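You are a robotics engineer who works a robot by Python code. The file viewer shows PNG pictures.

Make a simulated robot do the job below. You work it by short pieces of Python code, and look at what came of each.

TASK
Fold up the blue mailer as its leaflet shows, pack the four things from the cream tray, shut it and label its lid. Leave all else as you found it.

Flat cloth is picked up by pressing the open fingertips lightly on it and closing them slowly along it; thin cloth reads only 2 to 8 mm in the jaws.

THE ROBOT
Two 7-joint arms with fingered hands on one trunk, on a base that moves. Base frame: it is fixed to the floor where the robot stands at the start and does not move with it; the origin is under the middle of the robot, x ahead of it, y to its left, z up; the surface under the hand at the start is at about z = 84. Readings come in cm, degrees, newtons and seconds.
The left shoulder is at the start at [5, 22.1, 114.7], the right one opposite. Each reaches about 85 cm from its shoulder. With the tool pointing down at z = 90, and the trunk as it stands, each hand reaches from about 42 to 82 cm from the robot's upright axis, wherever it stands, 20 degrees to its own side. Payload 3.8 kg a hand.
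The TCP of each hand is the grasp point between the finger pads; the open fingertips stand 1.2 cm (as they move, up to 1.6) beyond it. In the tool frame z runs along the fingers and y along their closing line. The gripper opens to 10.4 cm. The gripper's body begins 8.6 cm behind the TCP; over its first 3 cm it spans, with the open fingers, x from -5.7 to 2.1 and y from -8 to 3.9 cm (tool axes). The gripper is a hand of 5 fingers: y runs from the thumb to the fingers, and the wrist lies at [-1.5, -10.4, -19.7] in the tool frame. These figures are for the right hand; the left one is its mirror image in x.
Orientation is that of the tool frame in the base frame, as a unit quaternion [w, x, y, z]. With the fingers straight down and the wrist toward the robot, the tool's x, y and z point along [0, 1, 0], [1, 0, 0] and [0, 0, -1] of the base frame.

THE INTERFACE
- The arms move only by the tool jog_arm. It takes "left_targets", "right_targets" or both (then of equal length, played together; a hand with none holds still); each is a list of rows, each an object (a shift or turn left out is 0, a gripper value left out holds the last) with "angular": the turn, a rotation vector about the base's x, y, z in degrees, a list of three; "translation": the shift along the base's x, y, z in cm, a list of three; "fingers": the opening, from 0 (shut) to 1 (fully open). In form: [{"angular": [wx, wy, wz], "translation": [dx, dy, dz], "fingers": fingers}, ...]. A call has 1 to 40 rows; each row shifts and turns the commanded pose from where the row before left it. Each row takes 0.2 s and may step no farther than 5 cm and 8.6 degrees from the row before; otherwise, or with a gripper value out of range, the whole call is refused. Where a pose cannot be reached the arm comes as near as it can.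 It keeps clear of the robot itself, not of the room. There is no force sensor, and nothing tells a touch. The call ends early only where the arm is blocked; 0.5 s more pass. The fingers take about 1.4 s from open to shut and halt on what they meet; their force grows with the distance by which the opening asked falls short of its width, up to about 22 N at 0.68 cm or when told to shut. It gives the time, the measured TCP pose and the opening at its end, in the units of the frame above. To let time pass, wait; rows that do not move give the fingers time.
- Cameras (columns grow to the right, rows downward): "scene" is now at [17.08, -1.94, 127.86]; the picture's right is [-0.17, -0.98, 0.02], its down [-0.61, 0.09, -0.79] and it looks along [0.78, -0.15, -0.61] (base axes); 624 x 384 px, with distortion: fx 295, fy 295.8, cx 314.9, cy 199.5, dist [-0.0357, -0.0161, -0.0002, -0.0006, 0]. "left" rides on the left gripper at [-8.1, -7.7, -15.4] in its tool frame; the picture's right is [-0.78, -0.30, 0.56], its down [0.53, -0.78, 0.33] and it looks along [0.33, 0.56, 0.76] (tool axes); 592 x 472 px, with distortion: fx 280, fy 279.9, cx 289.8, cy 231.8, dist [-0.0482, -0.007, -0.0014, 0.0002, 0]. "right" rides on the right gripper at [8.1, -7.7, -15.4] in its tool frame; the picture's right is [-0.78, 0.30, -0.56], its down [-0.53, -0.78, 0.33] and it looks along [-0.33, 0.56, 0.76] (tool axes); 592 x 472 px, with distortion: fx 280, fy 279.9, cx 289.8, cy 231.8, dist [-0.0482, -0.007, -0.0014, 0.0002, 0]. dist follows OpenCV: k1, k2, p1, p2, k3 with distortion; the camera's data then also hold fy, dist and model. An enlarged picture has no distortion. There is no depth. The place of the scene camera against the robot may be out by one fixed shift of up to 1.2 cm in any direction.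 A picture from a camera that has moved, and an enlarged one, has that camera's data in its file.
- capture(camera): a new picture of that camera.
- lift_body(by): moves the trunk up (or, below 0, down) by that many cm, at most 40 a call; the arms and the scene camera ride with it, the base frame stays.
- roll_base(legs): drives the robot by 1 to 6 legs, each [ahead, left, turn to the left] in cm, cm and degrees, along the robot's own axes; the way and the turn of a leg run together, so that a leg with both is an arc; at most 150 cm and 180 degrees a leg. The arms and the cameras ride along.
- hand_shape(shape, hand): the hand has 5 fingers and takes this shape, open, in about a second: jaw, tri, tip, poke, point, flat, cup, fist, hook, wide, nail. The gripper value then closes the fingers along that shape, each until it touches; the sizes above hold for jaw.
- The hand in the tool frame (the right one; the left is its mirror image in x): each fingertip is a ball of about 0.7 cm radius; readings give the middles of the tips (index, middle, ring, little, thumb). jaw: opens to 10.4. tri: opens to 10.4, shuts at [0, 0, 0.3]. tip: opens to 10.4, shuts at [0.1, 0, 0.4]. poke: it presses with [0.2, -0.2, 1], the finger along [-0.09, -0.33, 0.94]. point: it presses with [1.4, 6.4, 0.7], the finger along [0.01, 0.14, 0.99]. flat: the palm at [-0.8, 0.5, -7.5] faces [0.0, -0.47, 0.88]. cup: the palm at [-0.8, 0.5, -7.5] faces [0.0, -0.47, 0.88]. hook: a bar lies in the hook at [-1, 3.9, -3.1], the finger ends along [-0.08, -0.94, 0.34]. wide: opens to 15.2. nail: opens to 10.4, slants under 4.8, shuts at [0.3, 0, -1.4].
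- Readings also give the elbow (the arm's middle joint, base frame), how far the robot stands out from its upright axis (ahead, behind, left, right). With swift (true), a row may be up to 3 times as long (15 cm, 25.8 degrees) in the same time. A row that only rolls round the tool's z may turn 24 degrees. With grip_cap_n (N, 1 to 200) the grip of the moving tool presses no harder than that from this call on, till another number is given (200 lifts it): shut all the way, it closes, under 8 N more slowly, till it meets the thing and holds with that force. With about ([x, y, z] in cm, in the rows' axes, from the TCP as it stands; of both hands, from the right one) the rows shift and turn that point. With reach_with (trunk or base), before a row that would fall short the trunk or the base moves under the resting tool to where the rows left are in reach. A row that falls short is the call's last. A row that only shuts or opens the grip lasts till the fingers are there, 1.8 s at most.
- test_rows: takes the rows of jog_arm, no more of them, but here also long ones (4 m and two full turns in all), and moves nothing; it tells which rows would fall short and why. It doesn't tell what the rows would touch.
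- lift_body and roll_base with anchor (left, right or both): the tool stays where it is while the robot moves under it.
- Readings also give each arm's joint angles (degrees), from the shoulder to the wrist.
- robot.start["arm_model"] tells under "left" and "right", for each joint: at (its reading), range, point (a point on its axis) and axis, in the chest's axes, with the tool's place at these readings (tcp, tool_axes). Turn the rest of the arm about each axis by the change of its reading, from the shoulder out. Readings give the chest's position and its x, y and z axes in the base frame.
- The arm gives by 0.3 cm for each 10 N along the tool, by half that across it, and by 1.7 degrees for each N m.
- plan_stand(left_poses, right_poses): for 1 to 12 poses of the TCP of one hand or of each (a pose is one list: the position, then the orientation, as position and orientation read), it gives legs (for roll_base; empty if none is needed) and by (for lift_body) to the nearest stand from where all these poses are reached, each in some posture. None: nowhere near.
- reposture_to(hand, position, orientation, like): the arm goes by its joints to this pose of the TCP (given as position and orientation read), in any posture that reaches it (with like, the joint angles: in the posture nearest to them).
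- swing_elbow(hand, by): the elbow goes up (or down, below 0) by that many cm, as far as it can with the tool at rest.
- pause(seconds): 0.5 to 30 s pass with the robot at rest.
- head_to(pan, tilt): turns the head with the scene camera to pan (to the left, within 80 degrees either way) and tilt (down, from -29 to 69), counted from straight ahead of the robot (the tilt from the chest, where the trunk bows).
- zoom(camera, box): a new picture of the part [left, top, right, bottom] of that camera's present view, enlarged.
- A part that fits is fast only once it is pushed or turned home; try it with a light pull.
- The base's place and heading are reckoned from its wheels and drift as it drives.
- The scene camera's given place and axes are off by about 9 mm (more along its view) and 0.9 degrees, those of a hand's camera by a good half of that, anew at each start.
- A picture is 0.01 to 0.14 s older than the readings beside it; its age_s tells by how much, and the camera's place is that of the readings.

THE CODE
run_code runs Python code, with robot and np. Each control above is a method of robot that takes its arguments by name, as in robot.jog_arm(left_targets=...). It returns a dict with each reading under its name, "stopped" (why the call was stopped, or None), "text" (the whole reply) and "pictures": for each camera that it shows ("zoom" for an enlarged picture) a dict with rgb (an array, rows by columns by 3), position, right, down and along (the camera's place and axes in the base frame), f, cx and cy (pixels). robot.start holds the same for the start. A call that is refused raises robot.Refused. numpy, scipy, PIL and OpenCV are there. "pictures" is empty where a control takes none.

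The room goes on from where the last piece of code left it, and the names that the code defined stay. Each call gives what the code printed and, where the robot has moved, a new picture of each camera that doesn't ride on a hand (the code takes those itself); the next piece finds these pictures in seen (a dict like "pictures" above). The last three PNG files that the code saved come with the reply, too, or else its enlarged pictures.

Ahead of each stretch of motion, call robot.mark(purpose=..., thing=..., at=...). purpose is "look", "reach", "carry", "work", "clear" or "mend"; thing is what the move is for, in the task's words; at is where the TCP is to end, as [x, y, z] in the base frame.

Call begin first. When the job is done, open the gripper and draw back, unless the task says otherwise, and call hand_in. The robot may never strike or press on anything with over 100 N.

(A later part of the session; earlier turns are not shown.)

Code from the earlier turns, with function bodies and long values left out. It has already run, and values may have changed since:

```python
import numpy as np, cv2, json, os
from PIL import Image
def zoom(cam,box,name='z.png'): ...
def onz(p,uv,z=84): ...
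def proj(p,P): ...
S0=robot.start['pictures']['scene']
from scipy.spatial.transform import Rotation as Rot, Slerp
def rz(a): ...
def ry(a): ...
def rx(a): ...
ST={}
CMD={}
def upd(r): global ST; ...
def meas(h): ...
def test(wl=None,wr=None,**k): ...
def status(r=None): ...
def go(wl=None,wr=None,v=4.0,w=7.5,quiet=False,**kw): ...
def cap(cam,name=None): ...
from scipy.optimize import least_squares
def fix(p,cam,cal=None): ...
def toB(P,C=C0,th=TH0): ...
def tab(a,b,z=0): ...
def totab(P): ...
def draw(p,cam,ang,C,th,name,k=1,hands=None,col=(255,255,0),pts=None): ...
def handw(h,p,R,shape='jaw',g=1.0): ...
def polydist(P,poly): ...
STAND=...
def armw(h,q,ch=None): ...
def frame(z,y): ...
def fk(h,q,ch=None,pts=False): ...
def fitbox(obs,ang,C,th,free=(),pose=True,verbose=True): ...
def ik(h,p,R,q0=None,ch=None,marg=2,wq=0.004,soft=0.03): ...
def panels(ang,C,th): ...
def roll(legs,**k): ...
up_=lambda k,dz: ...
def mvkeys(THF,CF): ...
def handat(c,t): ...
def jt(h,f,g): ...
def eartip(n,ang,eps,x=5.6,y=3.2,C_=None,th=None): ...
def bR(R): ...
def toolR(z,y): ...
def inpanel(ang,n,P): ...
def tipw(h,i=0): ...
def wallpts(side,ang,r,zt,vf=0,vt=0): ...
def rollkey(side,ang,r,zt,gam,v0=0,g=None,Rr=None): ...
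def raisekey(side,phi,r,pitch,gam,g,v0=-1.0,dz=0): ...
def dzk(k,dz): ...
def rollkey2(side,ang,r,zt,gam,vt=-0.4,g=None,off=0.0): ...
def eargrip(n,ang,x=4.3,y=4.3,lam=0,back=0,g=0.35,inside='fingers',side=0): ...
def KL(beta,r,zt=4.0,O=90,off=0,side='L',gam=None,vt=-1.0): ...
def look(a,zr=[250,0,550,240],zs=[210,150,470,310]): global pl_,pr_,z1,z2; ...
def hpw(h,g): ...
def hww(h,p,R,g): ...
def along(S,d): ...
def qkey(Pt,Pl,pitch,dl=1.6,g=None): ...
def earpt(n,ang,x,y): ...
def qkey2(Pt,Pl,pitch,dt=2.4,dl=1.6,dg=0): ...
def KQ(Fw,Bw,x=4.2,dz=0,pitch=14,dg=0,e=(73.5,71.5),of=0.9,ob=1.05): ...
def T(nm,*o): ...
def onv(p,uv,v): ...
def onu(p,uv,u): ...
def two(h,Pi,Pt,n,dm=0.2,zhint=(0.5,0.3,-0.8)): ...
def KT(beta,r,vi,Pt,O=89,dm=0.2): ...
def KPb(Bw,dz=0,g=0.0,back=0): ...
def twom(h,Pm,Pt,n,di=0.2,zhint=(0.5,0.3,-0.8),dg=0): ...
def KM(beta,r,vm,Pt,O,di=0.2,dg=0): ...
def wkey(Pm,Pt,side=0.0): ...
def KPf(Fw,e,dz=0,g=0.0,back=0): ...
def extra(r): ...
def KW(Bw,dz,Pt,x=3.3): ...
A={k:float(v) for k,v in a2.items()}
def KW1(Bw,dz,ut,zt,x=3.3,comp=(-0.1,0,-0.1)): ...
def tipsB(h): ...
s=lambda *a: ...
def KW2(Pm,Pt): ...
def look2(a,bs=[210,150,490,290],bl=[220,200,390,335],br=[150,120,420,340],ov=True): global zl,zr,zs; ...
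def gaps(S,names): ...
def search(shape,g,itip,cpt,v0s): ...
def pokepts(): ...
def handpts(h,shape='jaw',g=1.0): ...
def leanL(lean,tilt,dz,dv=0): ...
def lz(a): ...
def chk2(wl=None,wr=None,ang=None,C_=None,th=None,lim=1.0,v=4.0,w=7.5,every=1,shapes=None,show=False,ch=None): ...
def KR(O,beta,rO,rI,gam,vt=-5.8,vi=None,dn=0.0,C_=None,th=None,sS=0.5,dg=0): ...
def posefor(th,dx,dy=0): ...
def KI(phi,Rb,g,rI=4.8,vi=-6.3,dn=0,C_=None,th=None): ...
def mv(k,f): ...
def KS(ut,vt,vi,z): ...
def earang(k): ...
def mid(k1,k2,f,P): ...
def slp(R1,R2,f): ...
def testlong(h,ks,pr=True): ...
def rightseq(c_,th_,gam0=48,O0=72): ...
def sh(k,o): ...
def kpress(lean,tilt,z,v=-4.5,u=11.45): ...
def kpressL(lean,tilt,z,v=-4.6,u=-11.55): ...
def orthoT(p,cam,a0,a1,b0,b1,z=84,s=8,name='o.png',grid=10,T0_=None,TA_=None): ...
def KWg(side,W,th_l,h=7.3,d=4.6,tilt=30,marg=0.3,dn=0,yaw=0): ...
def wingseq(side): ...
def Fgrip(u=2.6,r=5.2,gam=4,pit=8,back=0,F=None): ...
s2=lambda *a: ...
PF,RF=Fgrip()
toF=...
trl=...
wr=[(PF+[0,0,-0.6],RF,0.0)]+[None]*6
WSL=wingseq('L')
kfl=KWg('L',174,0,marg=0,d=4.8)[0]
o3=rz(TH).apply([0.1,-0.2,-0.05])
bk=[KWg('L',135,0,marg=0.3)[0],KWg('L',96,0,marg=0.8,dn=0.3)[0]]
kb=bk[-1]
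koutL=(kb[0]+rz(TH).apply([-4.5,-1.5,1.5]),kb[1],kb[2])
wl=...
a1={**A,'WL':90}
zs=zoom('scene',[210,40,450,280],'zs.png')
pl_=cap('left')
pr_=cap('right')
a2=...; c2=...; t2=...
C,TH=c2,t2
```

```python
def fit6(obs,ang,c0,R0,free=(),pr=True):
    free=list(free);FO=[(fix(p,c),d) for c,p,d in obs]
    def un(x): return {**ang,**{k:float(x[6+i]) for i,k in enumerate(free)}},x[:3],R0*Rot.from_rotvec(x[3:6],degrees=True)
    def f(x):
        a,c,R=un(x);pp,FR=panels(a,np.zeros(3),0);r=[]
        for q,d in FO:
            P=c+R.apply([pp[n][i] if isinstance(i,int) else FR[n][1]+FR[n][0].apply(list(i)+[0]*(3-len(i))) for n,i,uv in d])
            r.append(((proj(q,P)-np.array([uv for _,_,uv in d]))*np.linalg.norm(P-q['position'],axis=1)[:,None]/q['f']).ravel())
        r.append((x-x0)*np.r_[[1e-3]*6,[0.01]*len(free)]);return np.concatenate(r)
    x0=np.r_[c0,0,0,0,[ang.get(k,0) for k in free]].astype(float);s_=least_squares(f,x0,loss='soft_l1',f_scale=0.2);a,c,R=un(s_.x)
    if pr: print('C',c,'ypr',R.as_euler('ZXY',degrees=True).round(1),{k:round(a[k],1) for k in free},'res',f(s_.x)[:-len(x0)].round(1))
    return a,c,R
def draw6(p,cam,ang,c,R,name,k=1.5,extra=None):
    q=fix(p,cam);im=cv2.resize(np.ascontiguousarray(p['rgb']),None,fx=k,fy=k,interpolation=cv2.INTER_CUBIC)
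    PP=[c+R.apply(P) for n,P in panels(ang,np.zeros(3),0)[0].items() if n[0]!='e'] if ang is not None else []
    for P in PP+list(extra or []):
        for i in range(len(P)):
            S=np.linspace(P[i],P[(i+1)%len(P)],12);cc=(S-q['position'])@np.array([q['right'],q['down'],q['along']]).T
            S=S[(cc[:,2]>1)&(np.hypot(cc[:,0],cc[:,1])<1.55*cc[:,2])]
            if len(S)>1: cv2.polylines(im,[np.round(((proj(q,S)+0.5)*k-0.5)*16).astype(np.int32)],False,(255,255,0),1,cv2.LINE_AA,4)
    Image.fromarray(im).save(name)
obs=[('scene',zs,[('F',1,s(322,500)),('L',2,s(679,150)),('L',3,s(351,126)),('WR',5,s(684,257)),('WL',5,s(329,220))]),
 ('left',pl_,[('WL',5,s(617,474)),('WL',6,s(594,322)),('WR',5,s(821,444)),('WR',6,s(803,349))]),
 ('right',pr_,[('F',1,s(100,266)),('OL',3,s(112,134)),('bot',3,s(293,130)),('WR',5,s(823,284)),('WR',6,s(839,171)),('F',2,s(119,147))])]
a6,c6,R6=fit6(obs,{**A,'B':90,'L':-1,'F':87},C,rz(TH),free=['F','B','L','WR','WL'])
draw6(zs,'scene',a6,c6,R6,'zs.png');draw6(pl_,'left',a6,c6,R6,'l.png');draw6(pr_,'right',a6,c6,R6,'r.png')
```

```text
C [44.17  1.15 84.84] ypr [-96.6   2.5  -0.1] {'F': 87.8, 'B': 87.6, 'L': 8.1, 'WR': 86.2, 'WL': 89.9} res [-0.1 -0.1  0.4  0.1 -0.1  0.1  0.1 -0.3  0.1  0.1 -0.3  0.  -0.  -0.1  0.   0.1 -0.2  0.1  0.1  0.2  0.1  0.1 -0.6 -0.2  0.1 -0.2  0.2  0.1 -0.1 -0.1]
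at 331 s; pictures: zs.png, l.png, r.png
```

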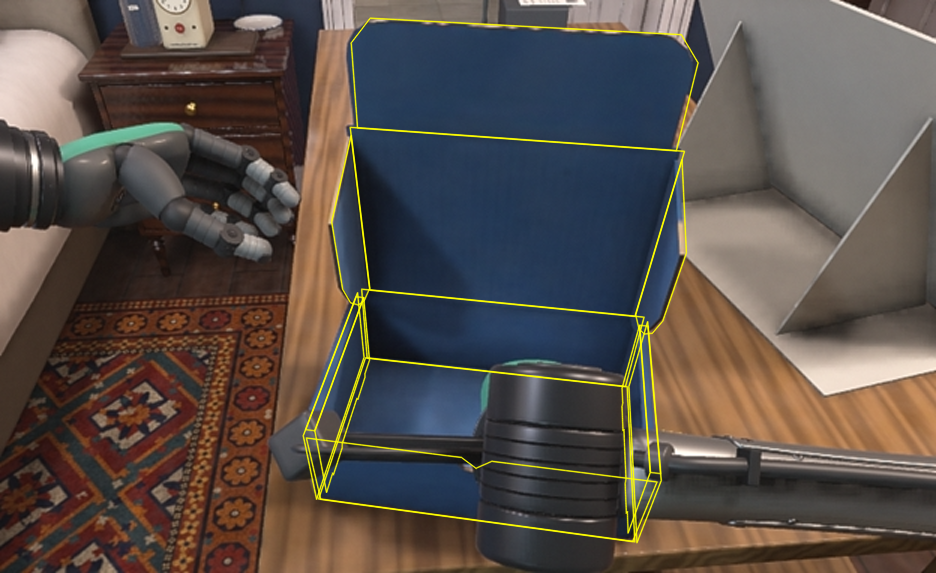

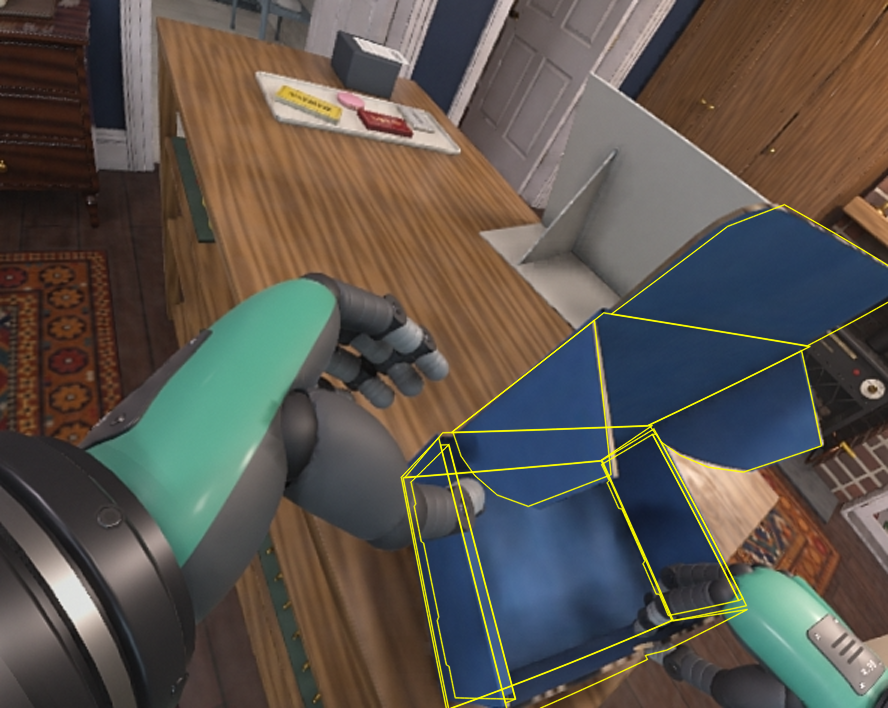

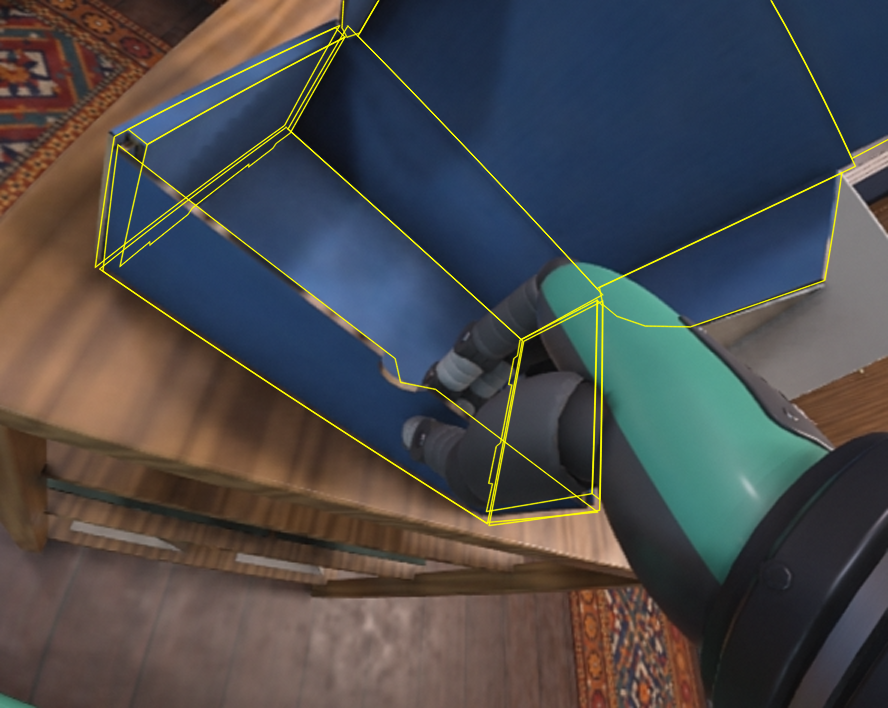

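```python
A.update(a6);q=fix(S0,'scene')
for nm,uv in dict(ward1=(793,213),ward2=(995,338),door=(640,175),frame=(735,232),rug=(770,378),thing=(965,355)).items(): print(nm,onz(q,[np.array(uv)/1.6],0).round(0))
pl,Rl=meas('left');pr,Rr=meas('right');print(toB(pr,c6,-96.6),Rr.as_matrix().round(2))
B0=np.array([-10.08,3.19,0])
Rr2=ry(-9)*CMD['right'][1]
kr=[(pr+[0,0,4],slp(CMD['right'][1],Rr2,0.6),0.0,3),(pr+[-4,-8,8.5],Rr2,0.0),(B0+[37,-21,99],Rr2,0.0)]
RLc=frame([0.45,-0.1,-0.88],[0.85,-0.25,0.45])
kl=[(pl+[-4,4,2],slp(Rl,RLc,0.25),0.5),(pl+[-13,7,2],slp(Rl,RLc,0.65),0.5),(B0+[36,24,101],RLc,0.5)]
print(np.degrees((Rl*RLc.inv()).magnitude()))
test(kl,kr,w=8.4)
for h,ks in(('left',kl),('right',kr)):
    q=None
    for k in ks: q,e1,e2=ik(h,k[0],k[1],q);print(h,q.round(0),round(e1,1),fk(h,q,None,True)[2][3].round(0))
```

```text
ward1 [[ 280. -261.   -0.]]
ward2 [[ 137. -274.    0.]]
door [[ 358. -179.    0.]]
frame [[ 255. -199.    0.]]
rug [[ 131. -137.    0.]]
thing [[ 129. -242.   -0.]]
[[ 2.6  -8.06  4.67]] [[ 0.08  0.99  0.14]
 [ 0.99 -0.07 -0.08]
 [-0.06  0.15 -0.99]]
65.4374749138197
10 rows: left hand would fall short: row 8, 9, 10 (row 8: joint 4 at its end (1 is at the shoulder); short by 0.4 cm and 1.0 degrees; the last pose is in reach with the trunk moved by 15.0 cm; with reach_with the robot looks for a place from which the rows are in reach)
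right hand would fall short: row 7, 8, 9, 10 (row 7: joint 4 at its end (1 is at the shoulder); short by 1.3 cm and 1.0 degrees; the last pose is in reach with the trunk moved by 15.0 cm; with reach_with the robot looks for a place from which the rows are in reach)
left fingertips at the last pose, as now bent (base frame): [[28.8, 25.7, 102.2], [29.2, 27.4, 102.2], [29.6, 28.9, 102.7], [29.6, 30.5, 103.9], [23.4, 27.9, 99.3]]
right fingertips at the last pose, as now bent (base frame): [[27.7, -17.8, 98.9], [27.6, -19.2, 99.1], [27.4, -20.7, 99.6], [26.7, -22.1, 100.6], [26.6, -17.9, 98.8]]
left [ 95.  74. -88. 107. 111. -30.  29.] 0.0 [  6.  52. 114.]
left [ 97.  94. -86. 135.  72. -34.  47.] 0.0 [ -4.  54. 115.]
left [102. 115. -92. 142.  99. -34.  -2.] 4.0 [-15.  53. 114.]
right [  82.   33.  -84.  127.   26. -102.   88.] 0.0 [ 20. -32. 108.]
right [  87.   49.  -81.  142.   33. -104.   87.] 0.9 [ 16. -39. 111.]
right [ 94.  68. -76. 142.  58. -96.  74.] 4.0 [  8. -45. 114.]
at 331 s; pictures: scene
```

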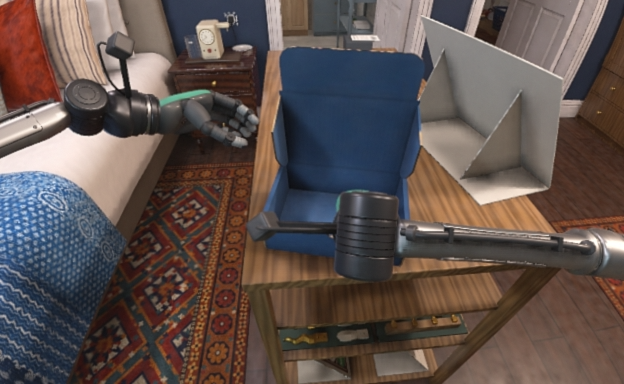

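```python
kr=[(pr+[0,0,1.5],slp(CMD['right'][1],Rr2,0.6),0.0,3),(pr+[0,0,3],Rr2,0.0),None]
RLc=frame([0.72,0.1,-0.69],[-0.1,1,0.05])
print(np.degrees((Rl*RLc.inv()).magnitude()))
RLc=frame([0.68,-0.05,-0.73],[0.25,0.9,0.2])
for P in([34,42,88],[36,40,90],[32,44,86]):
    kl=[(pl+[-4,6,1],slp(Rl,RLc,0.25),0.6),(pl+[-14,17,-4],slp(Rl,RLc,0.65),0.8),(B0+P,RLc,1.0)]
    testlong('left',kl);q=None
    for k in kl: q,e1,e2=ik('left',k[0],k[1],q)
    print(q.round(0),round(e1,1),fk('left',q,None,True)[2][3].round(0))
testlong('right',kr[:2])
print(ST['stands out'])
```

```text
100.80622548519193
3 left hand would fall short: row 3 (row 3: joint 4 at its end (1 is at the shoulder); short by 17.2 cm and 27.0 degrees; the last pose is in reach with the trunk moved by 5.0 cm; with reach_with the robot looks for a place from which the rows are in reach)
[  95.  123. -134.  142.  -28.  -54.  158.] 2.5 [-19.  51. 113.]
3 left hand would fall short: row 3 (row 3: joint 4 at its end (1 is at the shoulder); short by 13.7 cm and 27.0 degrees; the last pose is in reach with the trunk moved by 5.0 cm; with reach_with the robot looks for a place from which the rows are in reach)
[  94.  115. -130.  142.  -24.  -60.  160.] 3.7 [-15.  53. 114.]
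3 left hand would fall short: row 3 (row 3: joint 4 at its end (1 is at the shoulder); short by 20.4 cm and 27.0 degrees; the last pose is in reach with the trunk moved by 5.0 cm; with reach_with the robot looks for a place from which the rows are in reach)
[  94.  129. -136.  142.  -30.  -51.  157.] 1.3 [-22.  49. 114.]
2 every row is in reach
[66.7, 36.9, 53.2, 40.7]
at 331 s; pictures: scene
```

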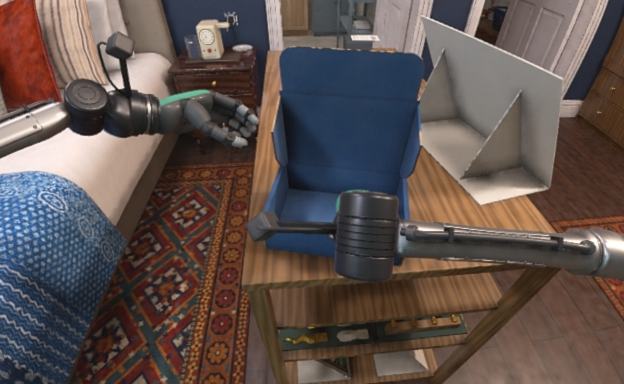

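```python
for zt,P in[([0.5,0.0,-0.87],[26,46,90]),([0.4,0.0,-0.92],[30,42,90]),([0.6,0.0,-0.8],[30,46,90])]:
    RLc=frame(zt,[0,-1,0]);print(np.degrees((Rl*RLc.inv()).magnitude()))
    kl=[(pl+[-4,6,0],slp(Rl,RLc,0.25),0.6),(pl+[-16,20,-5],slp(Rl,RLc,0.65),0.8),(B0+P,RLc,1.0)]
    testlong('left',kl);q=None
    for k in kl: q,e1,e2=ik('left',k[0],k[1],q)
    print(q.round(0),round(e1,1),fk('left',q,None,True)[2][3].round(0))
```

```text
117.52998576221292
3 every row is in reach
[  95.  133. -101.  117.  133.  -68. -130.] 0.0 [-23.  49. 115.]
113.72188049680456
3 every row is in reach
[  89.  123.  -96.  120.  131.  -63. -116.] 0.0 [-18.  51. 116.]
121.84859248414197
3 every row is in reach
[  98.  129. -104.  115.  135.  -63. -134.] 0.0 [-21.  50. 114.]
at 331 s; pictures: scene
```

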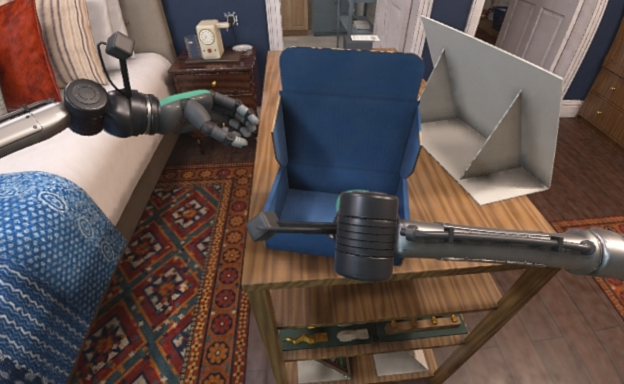

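```python
robot.mark(purpose='carry',thing='blue mailer: to the cream tray',at=list(map(float,pr+[0,0,12])))
r=robot.lift_body(by=12);upd(r);print(r['text'][:200] if r['stopped'] else '')
for h in('left','right'):
    p,R=meas(h);CMD[h]=[p,R,CMD[h][2]]
status();print(ST['chest axes'],ST['trunk travel left (down, up)'])
pl_=cap('left');pr_=cap('right');zs=zoom('scene',[180,0,500,330],'zs.png')
for z_,n in((zs,'zs.png'),(pl_,'l.png'),(pr_,'r.png')):
    Image.fromarray(cv2.resize(np.ascontiguousarray(z_['rgb']),None,fx=1.5,fy=1.5,interpolation=cv2.INTER_CUBIC)).save(n)
```

```text
left [ 49.92  17.16 112.79] err [0. 0. 0.] rot err [0. 0. 0.] w 5.09 J [51.5, 46.6, -39.9, 83.2, 101.6, -48.3, 26.5] elb [9.7, 45.29, 115.21]
right [ 35.9   -0.81 100.84] err [0. 0. 0.] rot err [0. 0. 0.] w 0.11 J [42.6, 23.4, -58.0, 117.7, 5.0, -101.1, 61.6] elb [11.33, -28.56, 107.31]
t 333.4 chest [-11.92, 3.02, 127.51] base [-10.08, 3.19, 0.2] stopped None
[[0.9994, -0.0003, -0.0339], [0.0003, 1.0, -0.0001], [0.0339, 0.0001, 0.9994]] [-34.5, 11.1]
at 333 s; pictures: scene, zs.png, l.png, r.png
```

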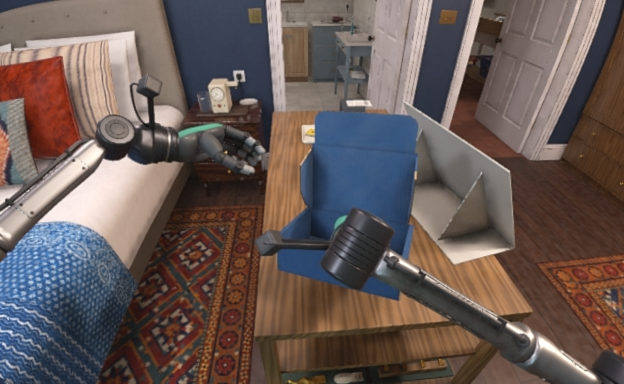

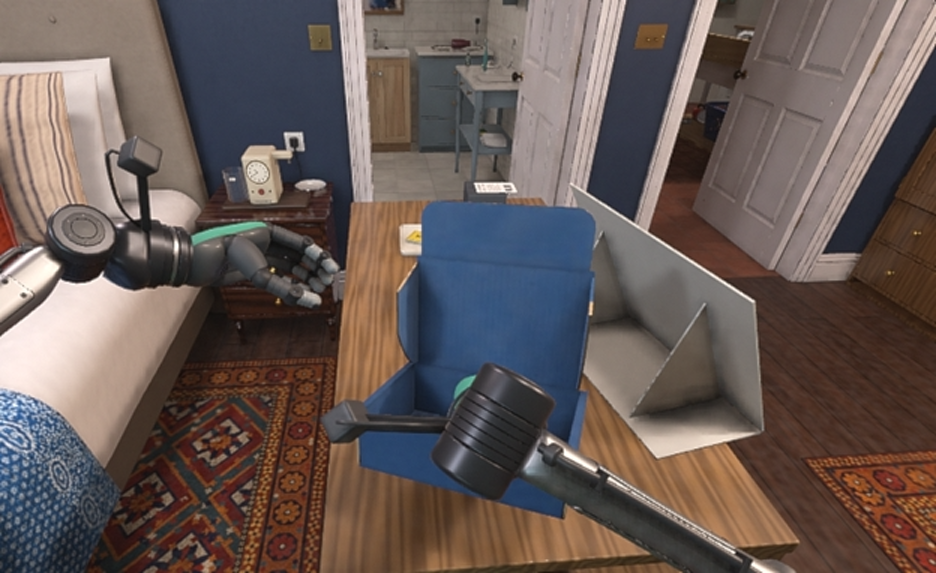

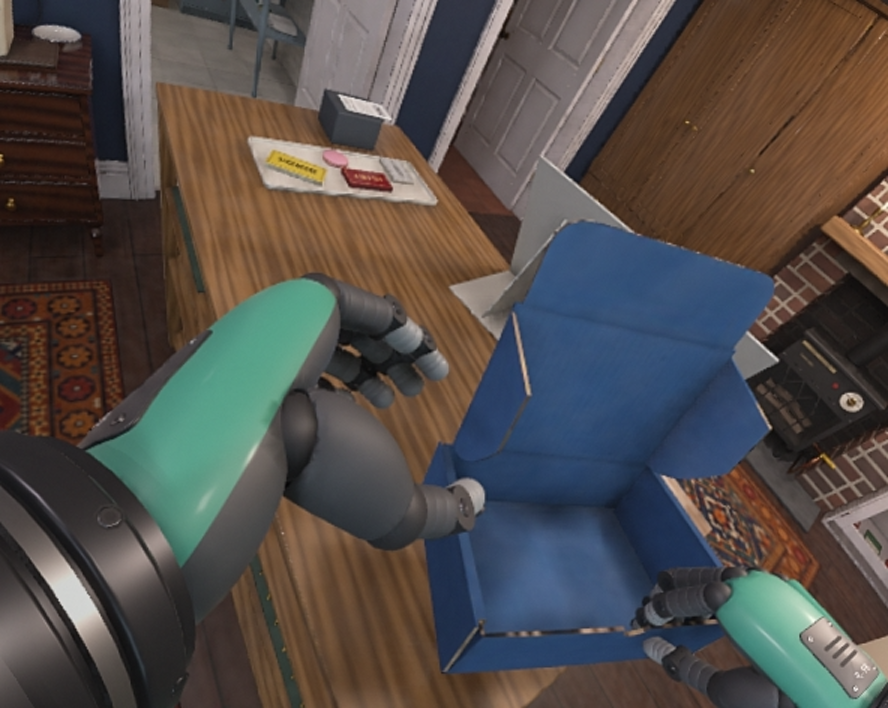

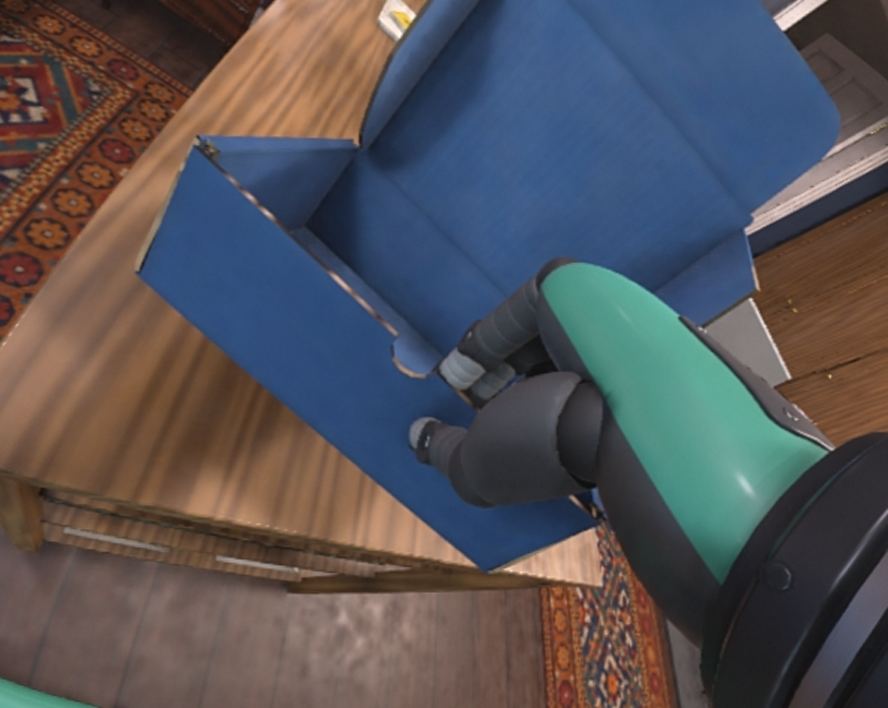

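```python
obs=[('scene',zs,[('F',1,s(362,467)),('F',0,s(563,518)),('F',2,s(362,404)),('L',2,s(592,271)),('L',3,s(421,259))]),
 ('left',pl_,[('WL',5,s(529,396)),('WL',6,s(514,314)),('WR',5,s(768,428)),('WR',6,s(733,361)),('F',1,s(447,670)),('F',2,s(484,633))]),
 ('right',pr_,[('F',1,s(140,273)),('F',0,s(487,570)),('OL',3,s(197,137)),('L',2,s(753,219)),('WR',5,s(757,290))])]
a6,c6,R6=fit6(obs,A,np.array([44,1,94.]),rz(-97)*rx(-18),free=['F','B','L','WR','WL'])
pr,Rr=meas('right');HB=(Rr.inv().apply(c6-pr),Rr.inv()*R6);print(HB[0])
PP=np.vstack([c6+R6.apply(P) for P in panels(a6,np.zeros(3),0)[0].values()]);print(PP.min(0),PP.max(0))
draw6(pl_,'left',a6,c6,R6,'l.png');draw6(pr_,'right',a6,c6,R6,'r.png')
```

```text
C [42.93 -1.19 93.4 ] ypr [-109.9  -15.7   -5.7] {'F': 88.7, 'B': 90.9, 'L': 3.0, 'WR': 86.8, 'WL': 92.4} res [-0.1 -0.2 -0.1 -0.2 -0.3  0.6  0.4  0.2 -0.6 -0.3 -0.   0.  -0.2 -0.1  0.1  0.2 -0.2 -0.2 -0.1  0.6 -0.  -0.2  0.1  0.1  0.1  0.1  0.2  0.1  0.1  0.3 -0.
 -0.1]
[0.81 5.86 8.36]
[ 32.13 -14.9   90.16] [ 59.83  12.54 120.77]
at 333 s; pictures: l.png, r.png
```

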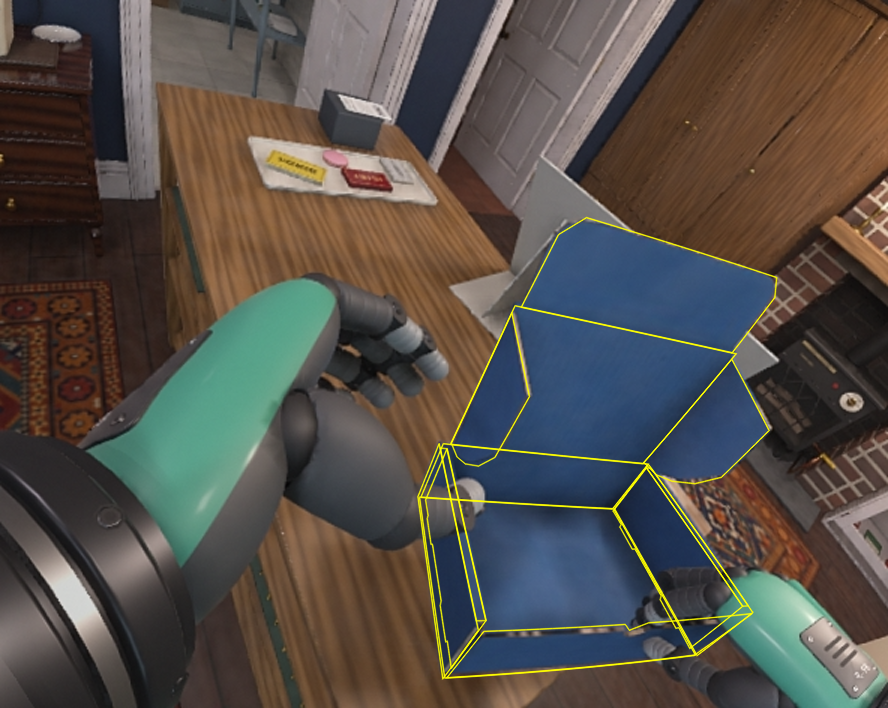

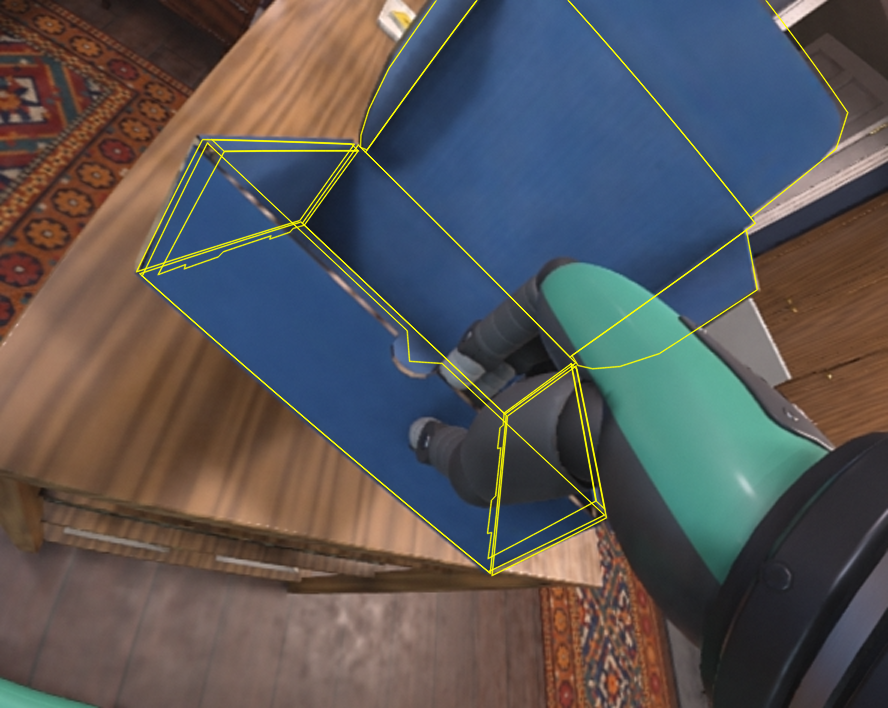

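```python
A.update(L=3,B=90.5,F=88.5,WL=91,WR=86.5)
def handfor(c,Rb): Rh=Rb*HB[1].inv();return (c-Rh.apply(HB[0]),Rh,0.0)
Rh=handfor(np.zeros(3),rz(-92)*rx(-3))[1];kr=[(pr+[0.5,-1,0.5],slp(Rr,Rh,0.4),0.0),(pr+[1,-2,1],slp(Rr,Rh,0.8),0.0),(pr+[1.5,-2.5,1],Rh,0.0)]
pl,Rl=meas('left')
RLc=frame([0.68,-0.05,-0.73],[0.25,0.9,0.2])
kl=[(pl+[-4,6,0],slp(Rl,RLc,0.25),0.6),(pl+[-14,18,-7],slp(Rl,RLc,0.65),0.8),(B0+[33,44,96],RLc,1.0)]
test(kl,kr,w=8.4)
for h,ks in(('left',kl),('right',kr)):
    q=None
    for k in ks: q,e1,e2=ik(h,k[0],k[1],q)
    print(h,q.round(0),round(e1,1),fk(h,q,None,True)[2][3].round(0))
```

```text
14 rows: every row is in reach
left fingertips at the last pose, as now bent (base frame): [[24.5, 50.1, 96.8], [23.3, 50.7, 95.7], [22.0, 51.3, 94.9], [20.1, 52.1, 94.8], [22.2, 44.2, 95.2]]
right fingertips at the last pose, as now bent (base frame): [[38.1, -2.7, 101.9], [38.2, -4.2, 102.0], [38.2, -5.8, 102.4], [38.1, -7.2, 103.5], [37.0, -3.5, 101.6]]
left [  63.  107. -114.  138.  -21.  -65.  170.] 0.0 [-14.  54. 129.]
right [ 37.  42. -56. 127.   4. -73.  57.] 0.0 [  7. -37. 109.]
at 333 s; pictures: scene
```

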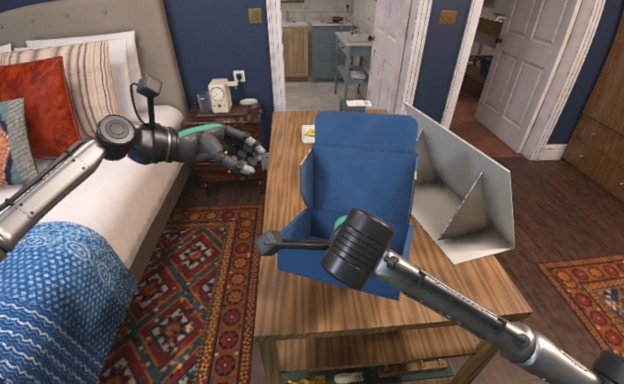

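```python
RLc=frame([0.62,0.1,-0.78],[0.78,0.1,0.62]);print(np.degrees((Rl*RLc.inv()).magnitude()))
kl=[(pl+[-4,6,-1],slp(Rl,RLc,0.25),0.4),(pl+[-14,17,-8],slp(Rl,RLc,0.65),0.2),(B0+[33,41,97],RLc,0.0)]
t=test(kl,kr,w=8.4);q=None
for k in kl: q,e1,e2=ik('left',k[0],k[1],q)
print(q.round(0),round(e1,1),fk('left',q,None,True)[2][3].round(0))
```

```text
75.47156856173788
13 rows: every row is in reach
left fingertips at the last pose, as now bent (base frame): [[25.7, 44.1, 98.7], [25.5, 45.8, 98.8], [25.1, 47.3, 99.2], [24.3, 48.8, 100.3], [20.6, 44.0, 94.8]]
right fingertips at the last pose, as now bent (base frame): [[38.1, -2.7, 101.9], [38.2, -4.2, 102.0], [38.3, -5.8, 102.4], [38.1, -7.2, 103.5], [37.0, -3.5, 101.6]]
[  46.  111. -105.  134.  -64.  -53.  143.] 0.0 [-14.  53. 132.]
at 333 s; pictures: scene
```

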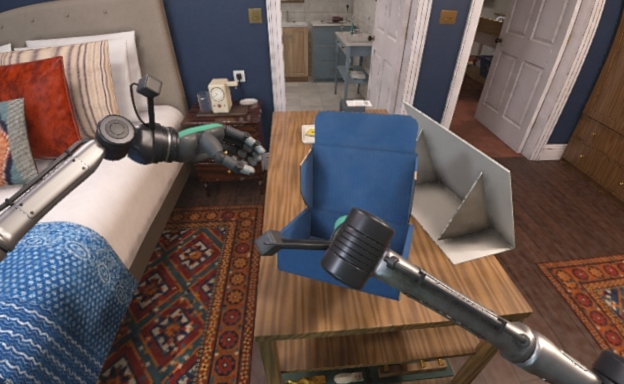

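```python
for q0 in([-20,20,0,110,0,-20,0],[-30,30,20,120,90,-20,-60],[0,50,-30,120,0,-30,30],[-20,20,0,110,160,20,-160]):
    q,e1,e2=ik('left',kl[-1][0],kl[-1][1],q0);print(q.round(0),round(e1,1),fk('left',q,None,True)[2][3].round(0))
print(fk('left',ST['left_joint angles'],None,True)[2][[0,3,5]].round(0))
```

```text
[-58.  22.  33. 134.  23.  -8.  15.] 0.0 [-30.  37. 112.]
[-43.   2.  37. 134.  66. -25. -41.] 0.0 [-27.  28. 105.]
[-59.  24.  33. 134.   7.  -7.  33.] 0.0 [-30.  38. 113.]
[ -61.   27.   33.  134.  162.    8. -120.] 0.0 [-29.  40. 114.]
[[ -8.  18. 127.]
 [ 10.  45. 115.]
 [ 41.  36. 121.]]
at 333 s; pictures: none, as the robot has not moved
```

```python
robot.mark(purpose='carry',thing='blue mailer: to the cream tray',at=list(map(float,kr[-1][0])))
r=go(kl,kr,w=8.4);print(ST['stands out'])
pr_=cap('right');pr,Rr=meas('right');c6=pr+Rr.apply(HB[0]);R6=Rr*HB[1];print(c6,R6.as_euler('ZXY',degrees=True))
draw6(pr_,'right',A,c6,R6,'r.png');ps_=cap('scene');draw6(ps_,'scene',A,c6,R6,'s.png')
```

```text
left [23.06 44.18 96.92] err [ 0.14 -0.01 -0.08] rot err [0.1 0.2 0.3] w 0.0 J [37.5, 110.0, -98.0, 134.4, -62.7, -55.7, 143.6] elb [-12.31, 53.55, 132.94]
right [ 37.34  -3.2  102.04] err [-0.06  0.11  0.2 ] rot err [ 0.3  0.1 -0.1] w 0.0 J [36.7, 41.2, -55.7, 127.6, 4.1, -73.2, 57.0] elb [6.76, -36.4, 108.82]
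t 337.3 chest [-11.94, 3.01, 127.5] base [-10.08, 3.19, 0.2] stopped None
[50.9, 36.9, 57.0, 46.3]
[45.64 -0.93 96.49] [-92.13  -3.11   0.26]
at 337 s; pictures: scene, r.png, s.png
```

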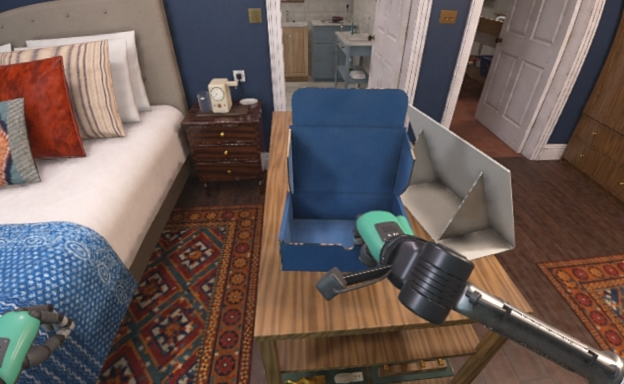

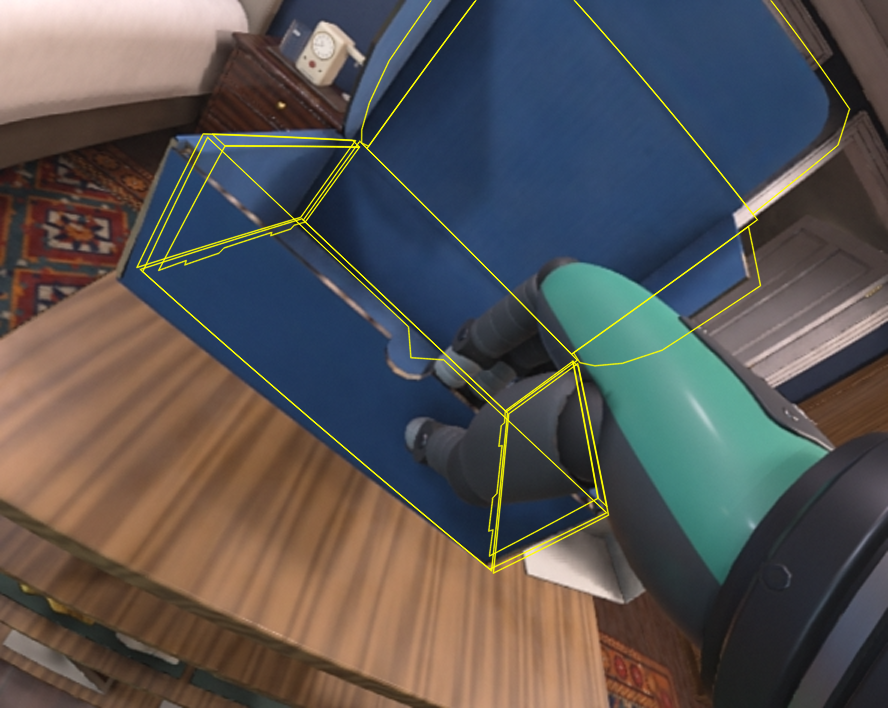

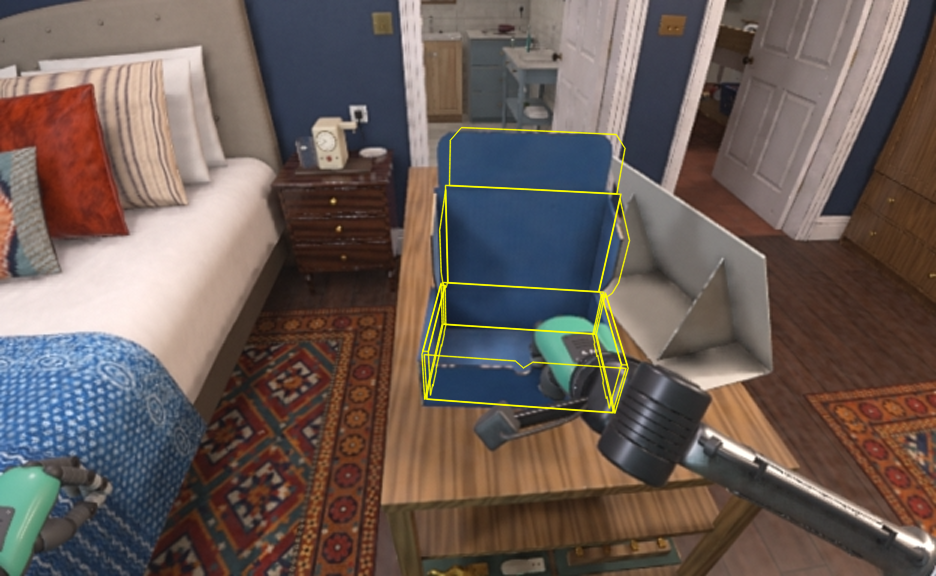

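```python
def arcleg(p0,h0,p1,h1):
    d=rz(-h0).apply(np.r_[np.array(p1)[:2]-np.array(p0)[:2],0]);th=h1-h0;sc=np.sinc(np.radians(th/2)/np.pi)
    v=rz(-th/2).apply(d)/sc;return [float(v[0]),float(v[1]),float(th)]
def simlegs(legs,p0,h0,n=12):
    out=[];p=np.array(p0[:2],float);h=h0
    for l in legs:
        for i in range(n):
            p=p+rz(h+l[2]/n/2).apply([l[0]/n,l[1]/n,0])[:2];h+=l[2]/n;out.append((p.copy(),h))
    return out
b0=np.array(ST['robot x, y, heading']);goal=tab(77,-127)
l1=[-16,-20,0];l2=[6,-56,12];pa,ha=simlegs([l1,l2],b0,b0[2])[-1];l3=arcleg(pa,ha,goal,97.4);print(pa,l3,np.hypot(*l3[:2]))
PPb=np.vstack([c6+R6.apply(P) for P in panels(A,np.zeros(3),0)[0].values()])
pl,Rl=meas('left');body=np.vstack([np.c_[PPb,np.full(len(PPb),1.)],handw('left',pl,Rl,'jaw',0),armw('left',ST['left_joint angles']),hww('right',pr,Rr,0),armw('right',ST['right_joint angles'])])
loc=rz(-b0[2]).apply(body[:,:3]-[b0[0],b0[1],0]);foot=np.array([[30,28,0],[30,-28,0],[-37,28,0],[-37,-28,0],[30,0,0],[0,28,0]])
for p,h in simlegs([l1,l2,l3,[35,0,0]],b0,b0[2])[::2]:
    W=np.c_[rz(h).apply(loc)+[p[0],p[1],0],body[:,3]];d=min((polydist(W[:,:3],P)-W[:,3]).min() for P in STAND.values())
    Q=totab(rz(h).apply(foot)+[p[0],p[1],84]);dd=np.linalg.norm(np.maximum(np.maximum([0,-59.5]-Q[:,:2],Q[:,:2]-[120,0]),0),axis=1).min()
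    print(p.round(0),round(h),'stand',round(d,1),'base-table',round(dd,1))
```

```text
[-14.02 -71.79] [62.4061913671538, -141.12665573251553, 85.2] 154.30899416170718
[-11.   2.] 0 stand 15.8 base-table 14.2
[-14.  -2.] 0 stand 14.8 base-table 17.3
[-17.  -5.] 0 stand 13.4 base-table 18.9
[-19.  -9.] 0 stand 12.4 base-table 20.7
[-22. -12.] 0 stand 12.6 base-table 23.1
[-25. -15.] 0 stand 14.0 base-table 26.0
[-25. -22.] 1 stand 14.2 base-table 28.0
[-24. -31.] 3 stand 14.1 base-table 28.8
[-22. -40.] 5 stand 12.8 base-table 29.2
[-20. -49.] 7 stand 9.9 base-table 29.4
[-18. -58.] 9 stand 9.5 base-table 29.2
[-15. -67.] 11 stand 10.7 base-table 28.8
[ -6. -82.] 19 stand 11.3 base-table 25.6
[ 14. -98.] 34 stand 14.5 base-table 21.9
[  37. -109.] 48 stand 17.9 base-table 25.8
[  62. -114.] 62 stand 18.8 base-table 33.6
[  88. -113.] 76 stand 17.3 base-table 38.2
[ 112. -105.] 90 stand 14.2 base-table 38.8
[123. -97.] 97 stand 12.8 base-table 34.6
[123. -91.] 97 stand 11.2 base-table 28.8
[122. -85.] 97 stand 10.5 base-table 22.9
[121. -79.] 97 stand 10.3 base-table 17.1
[120. -73.] 97 stand 8.9 base-table 11.3
[120. -68.] 97 stand 3.9 base-table 5.4
at 337 s; pictures: none, as the robot has not moved
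```

```python
l2=[7,-64,15];pa,ha=simlegs([l1,l2],b0,b0[2])[-1];l3=arcleg(pa,ha,goal,97.4);print(pa,l3,np.hypot(*l3[:2]))
dmin=min(min((polydist(rz(h).apply(loc)+[p[0],p[1],0],P)-body[:,3]).min() for P in STAND.values()) for p,h in simlegs([l1,l2,l3],b0,b0[2]));print(dmin)
if dmin>8 and np.hypot(*l3[:2])<150:
    robot.mark(purpose='carry',thing='blue mailer: to the cream tray',at=list(map(float,tab(75,-80,18))))
    r=roll([l1,l2,l3]);print(goal)
    pl_=cap('left');pr_=cap('right')
    for z_,n in((pl_,'l.png'),(pr_,'r.png')):
        Image.fromarray(cv2.resize(np.ascontiguousarray(z_['rgb']),None,fx=1.5,fy=1.5,interpolation=cv2.INTER_CUBIC)).save(n)
```

```text
[-10.54 -79.17] [62.90138680342314, -134.1445259683516, 82.2] 148.15984040578476
9.015924447742943
left [ 77.49 -73.89  97.01] err [-0.01  0.14 -0.08] rot err [-0.2  0.1  0.3] w 0.0 J [37.5, 110.0, -98.0, 134.4, -62.7, -55.8, 143.6] elb [72.79, -110.38, 132.87]
right [122.6  -53.57 101.95] err [-0.1  -0.07  0.15] rot err [-0.1  0.2 -0.1] w 0.03 J [36.6, 41.2, -55.7, 127.7, 4.0, -73.3, 57.1] elb [159.7, -79.26, 108.98]
t 349.8 chest [122.89, -103.31, 127.55] base [122.51, -101.07, 97.6] stopped None
[123.72 -99.42  84.  ]
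at 350 s; pictures: scene, l.png, r.png
```

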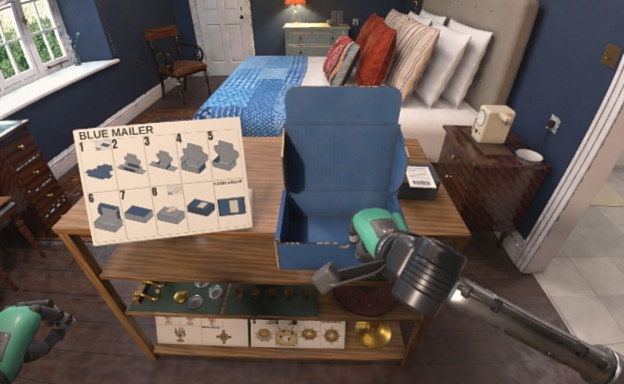

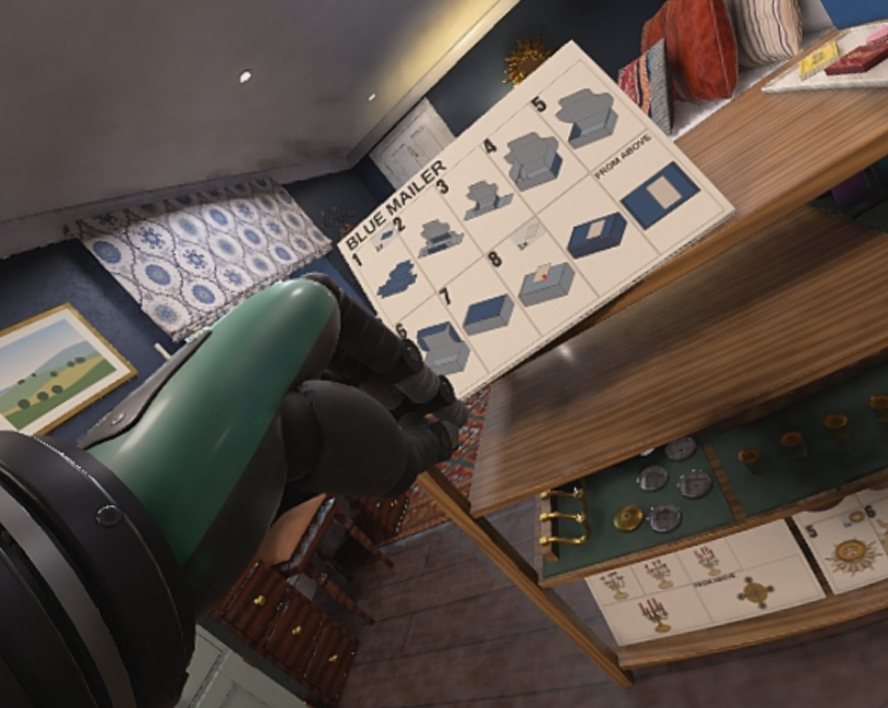

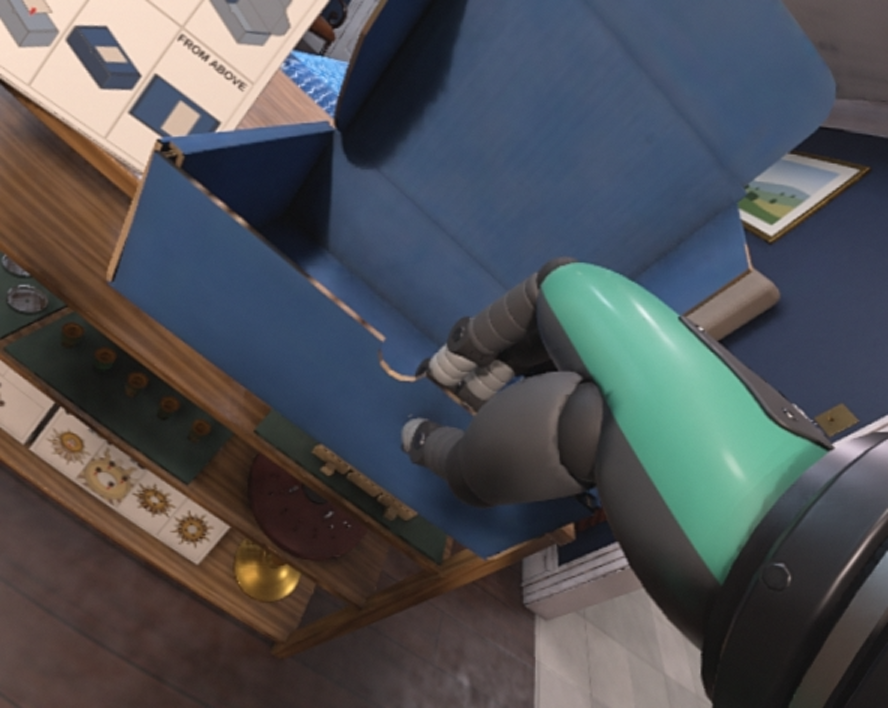

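```python
SV1=cap('scene');LV1=pl_
Za=zoom('scene',[40,105,280,260],'za.png');Zb=zoom('scene',[380,125,490,250],'zb.png');Zc=zoom('scene',[148,172,258,232],'zc.png')
for z_,n in((Za,'za.png'),(Zb,'zb.png'),(Zc,'zc.png')):
    Image.fromarray(cv2.resize(np.ascontiguousarray(z_['rgb']),None,fx=2,fy=2,interpolation=cv2.INTER_CUBIC)).save(n)
```

```text
at 350 s; pictures: za.png, zb.png, zc.png
```

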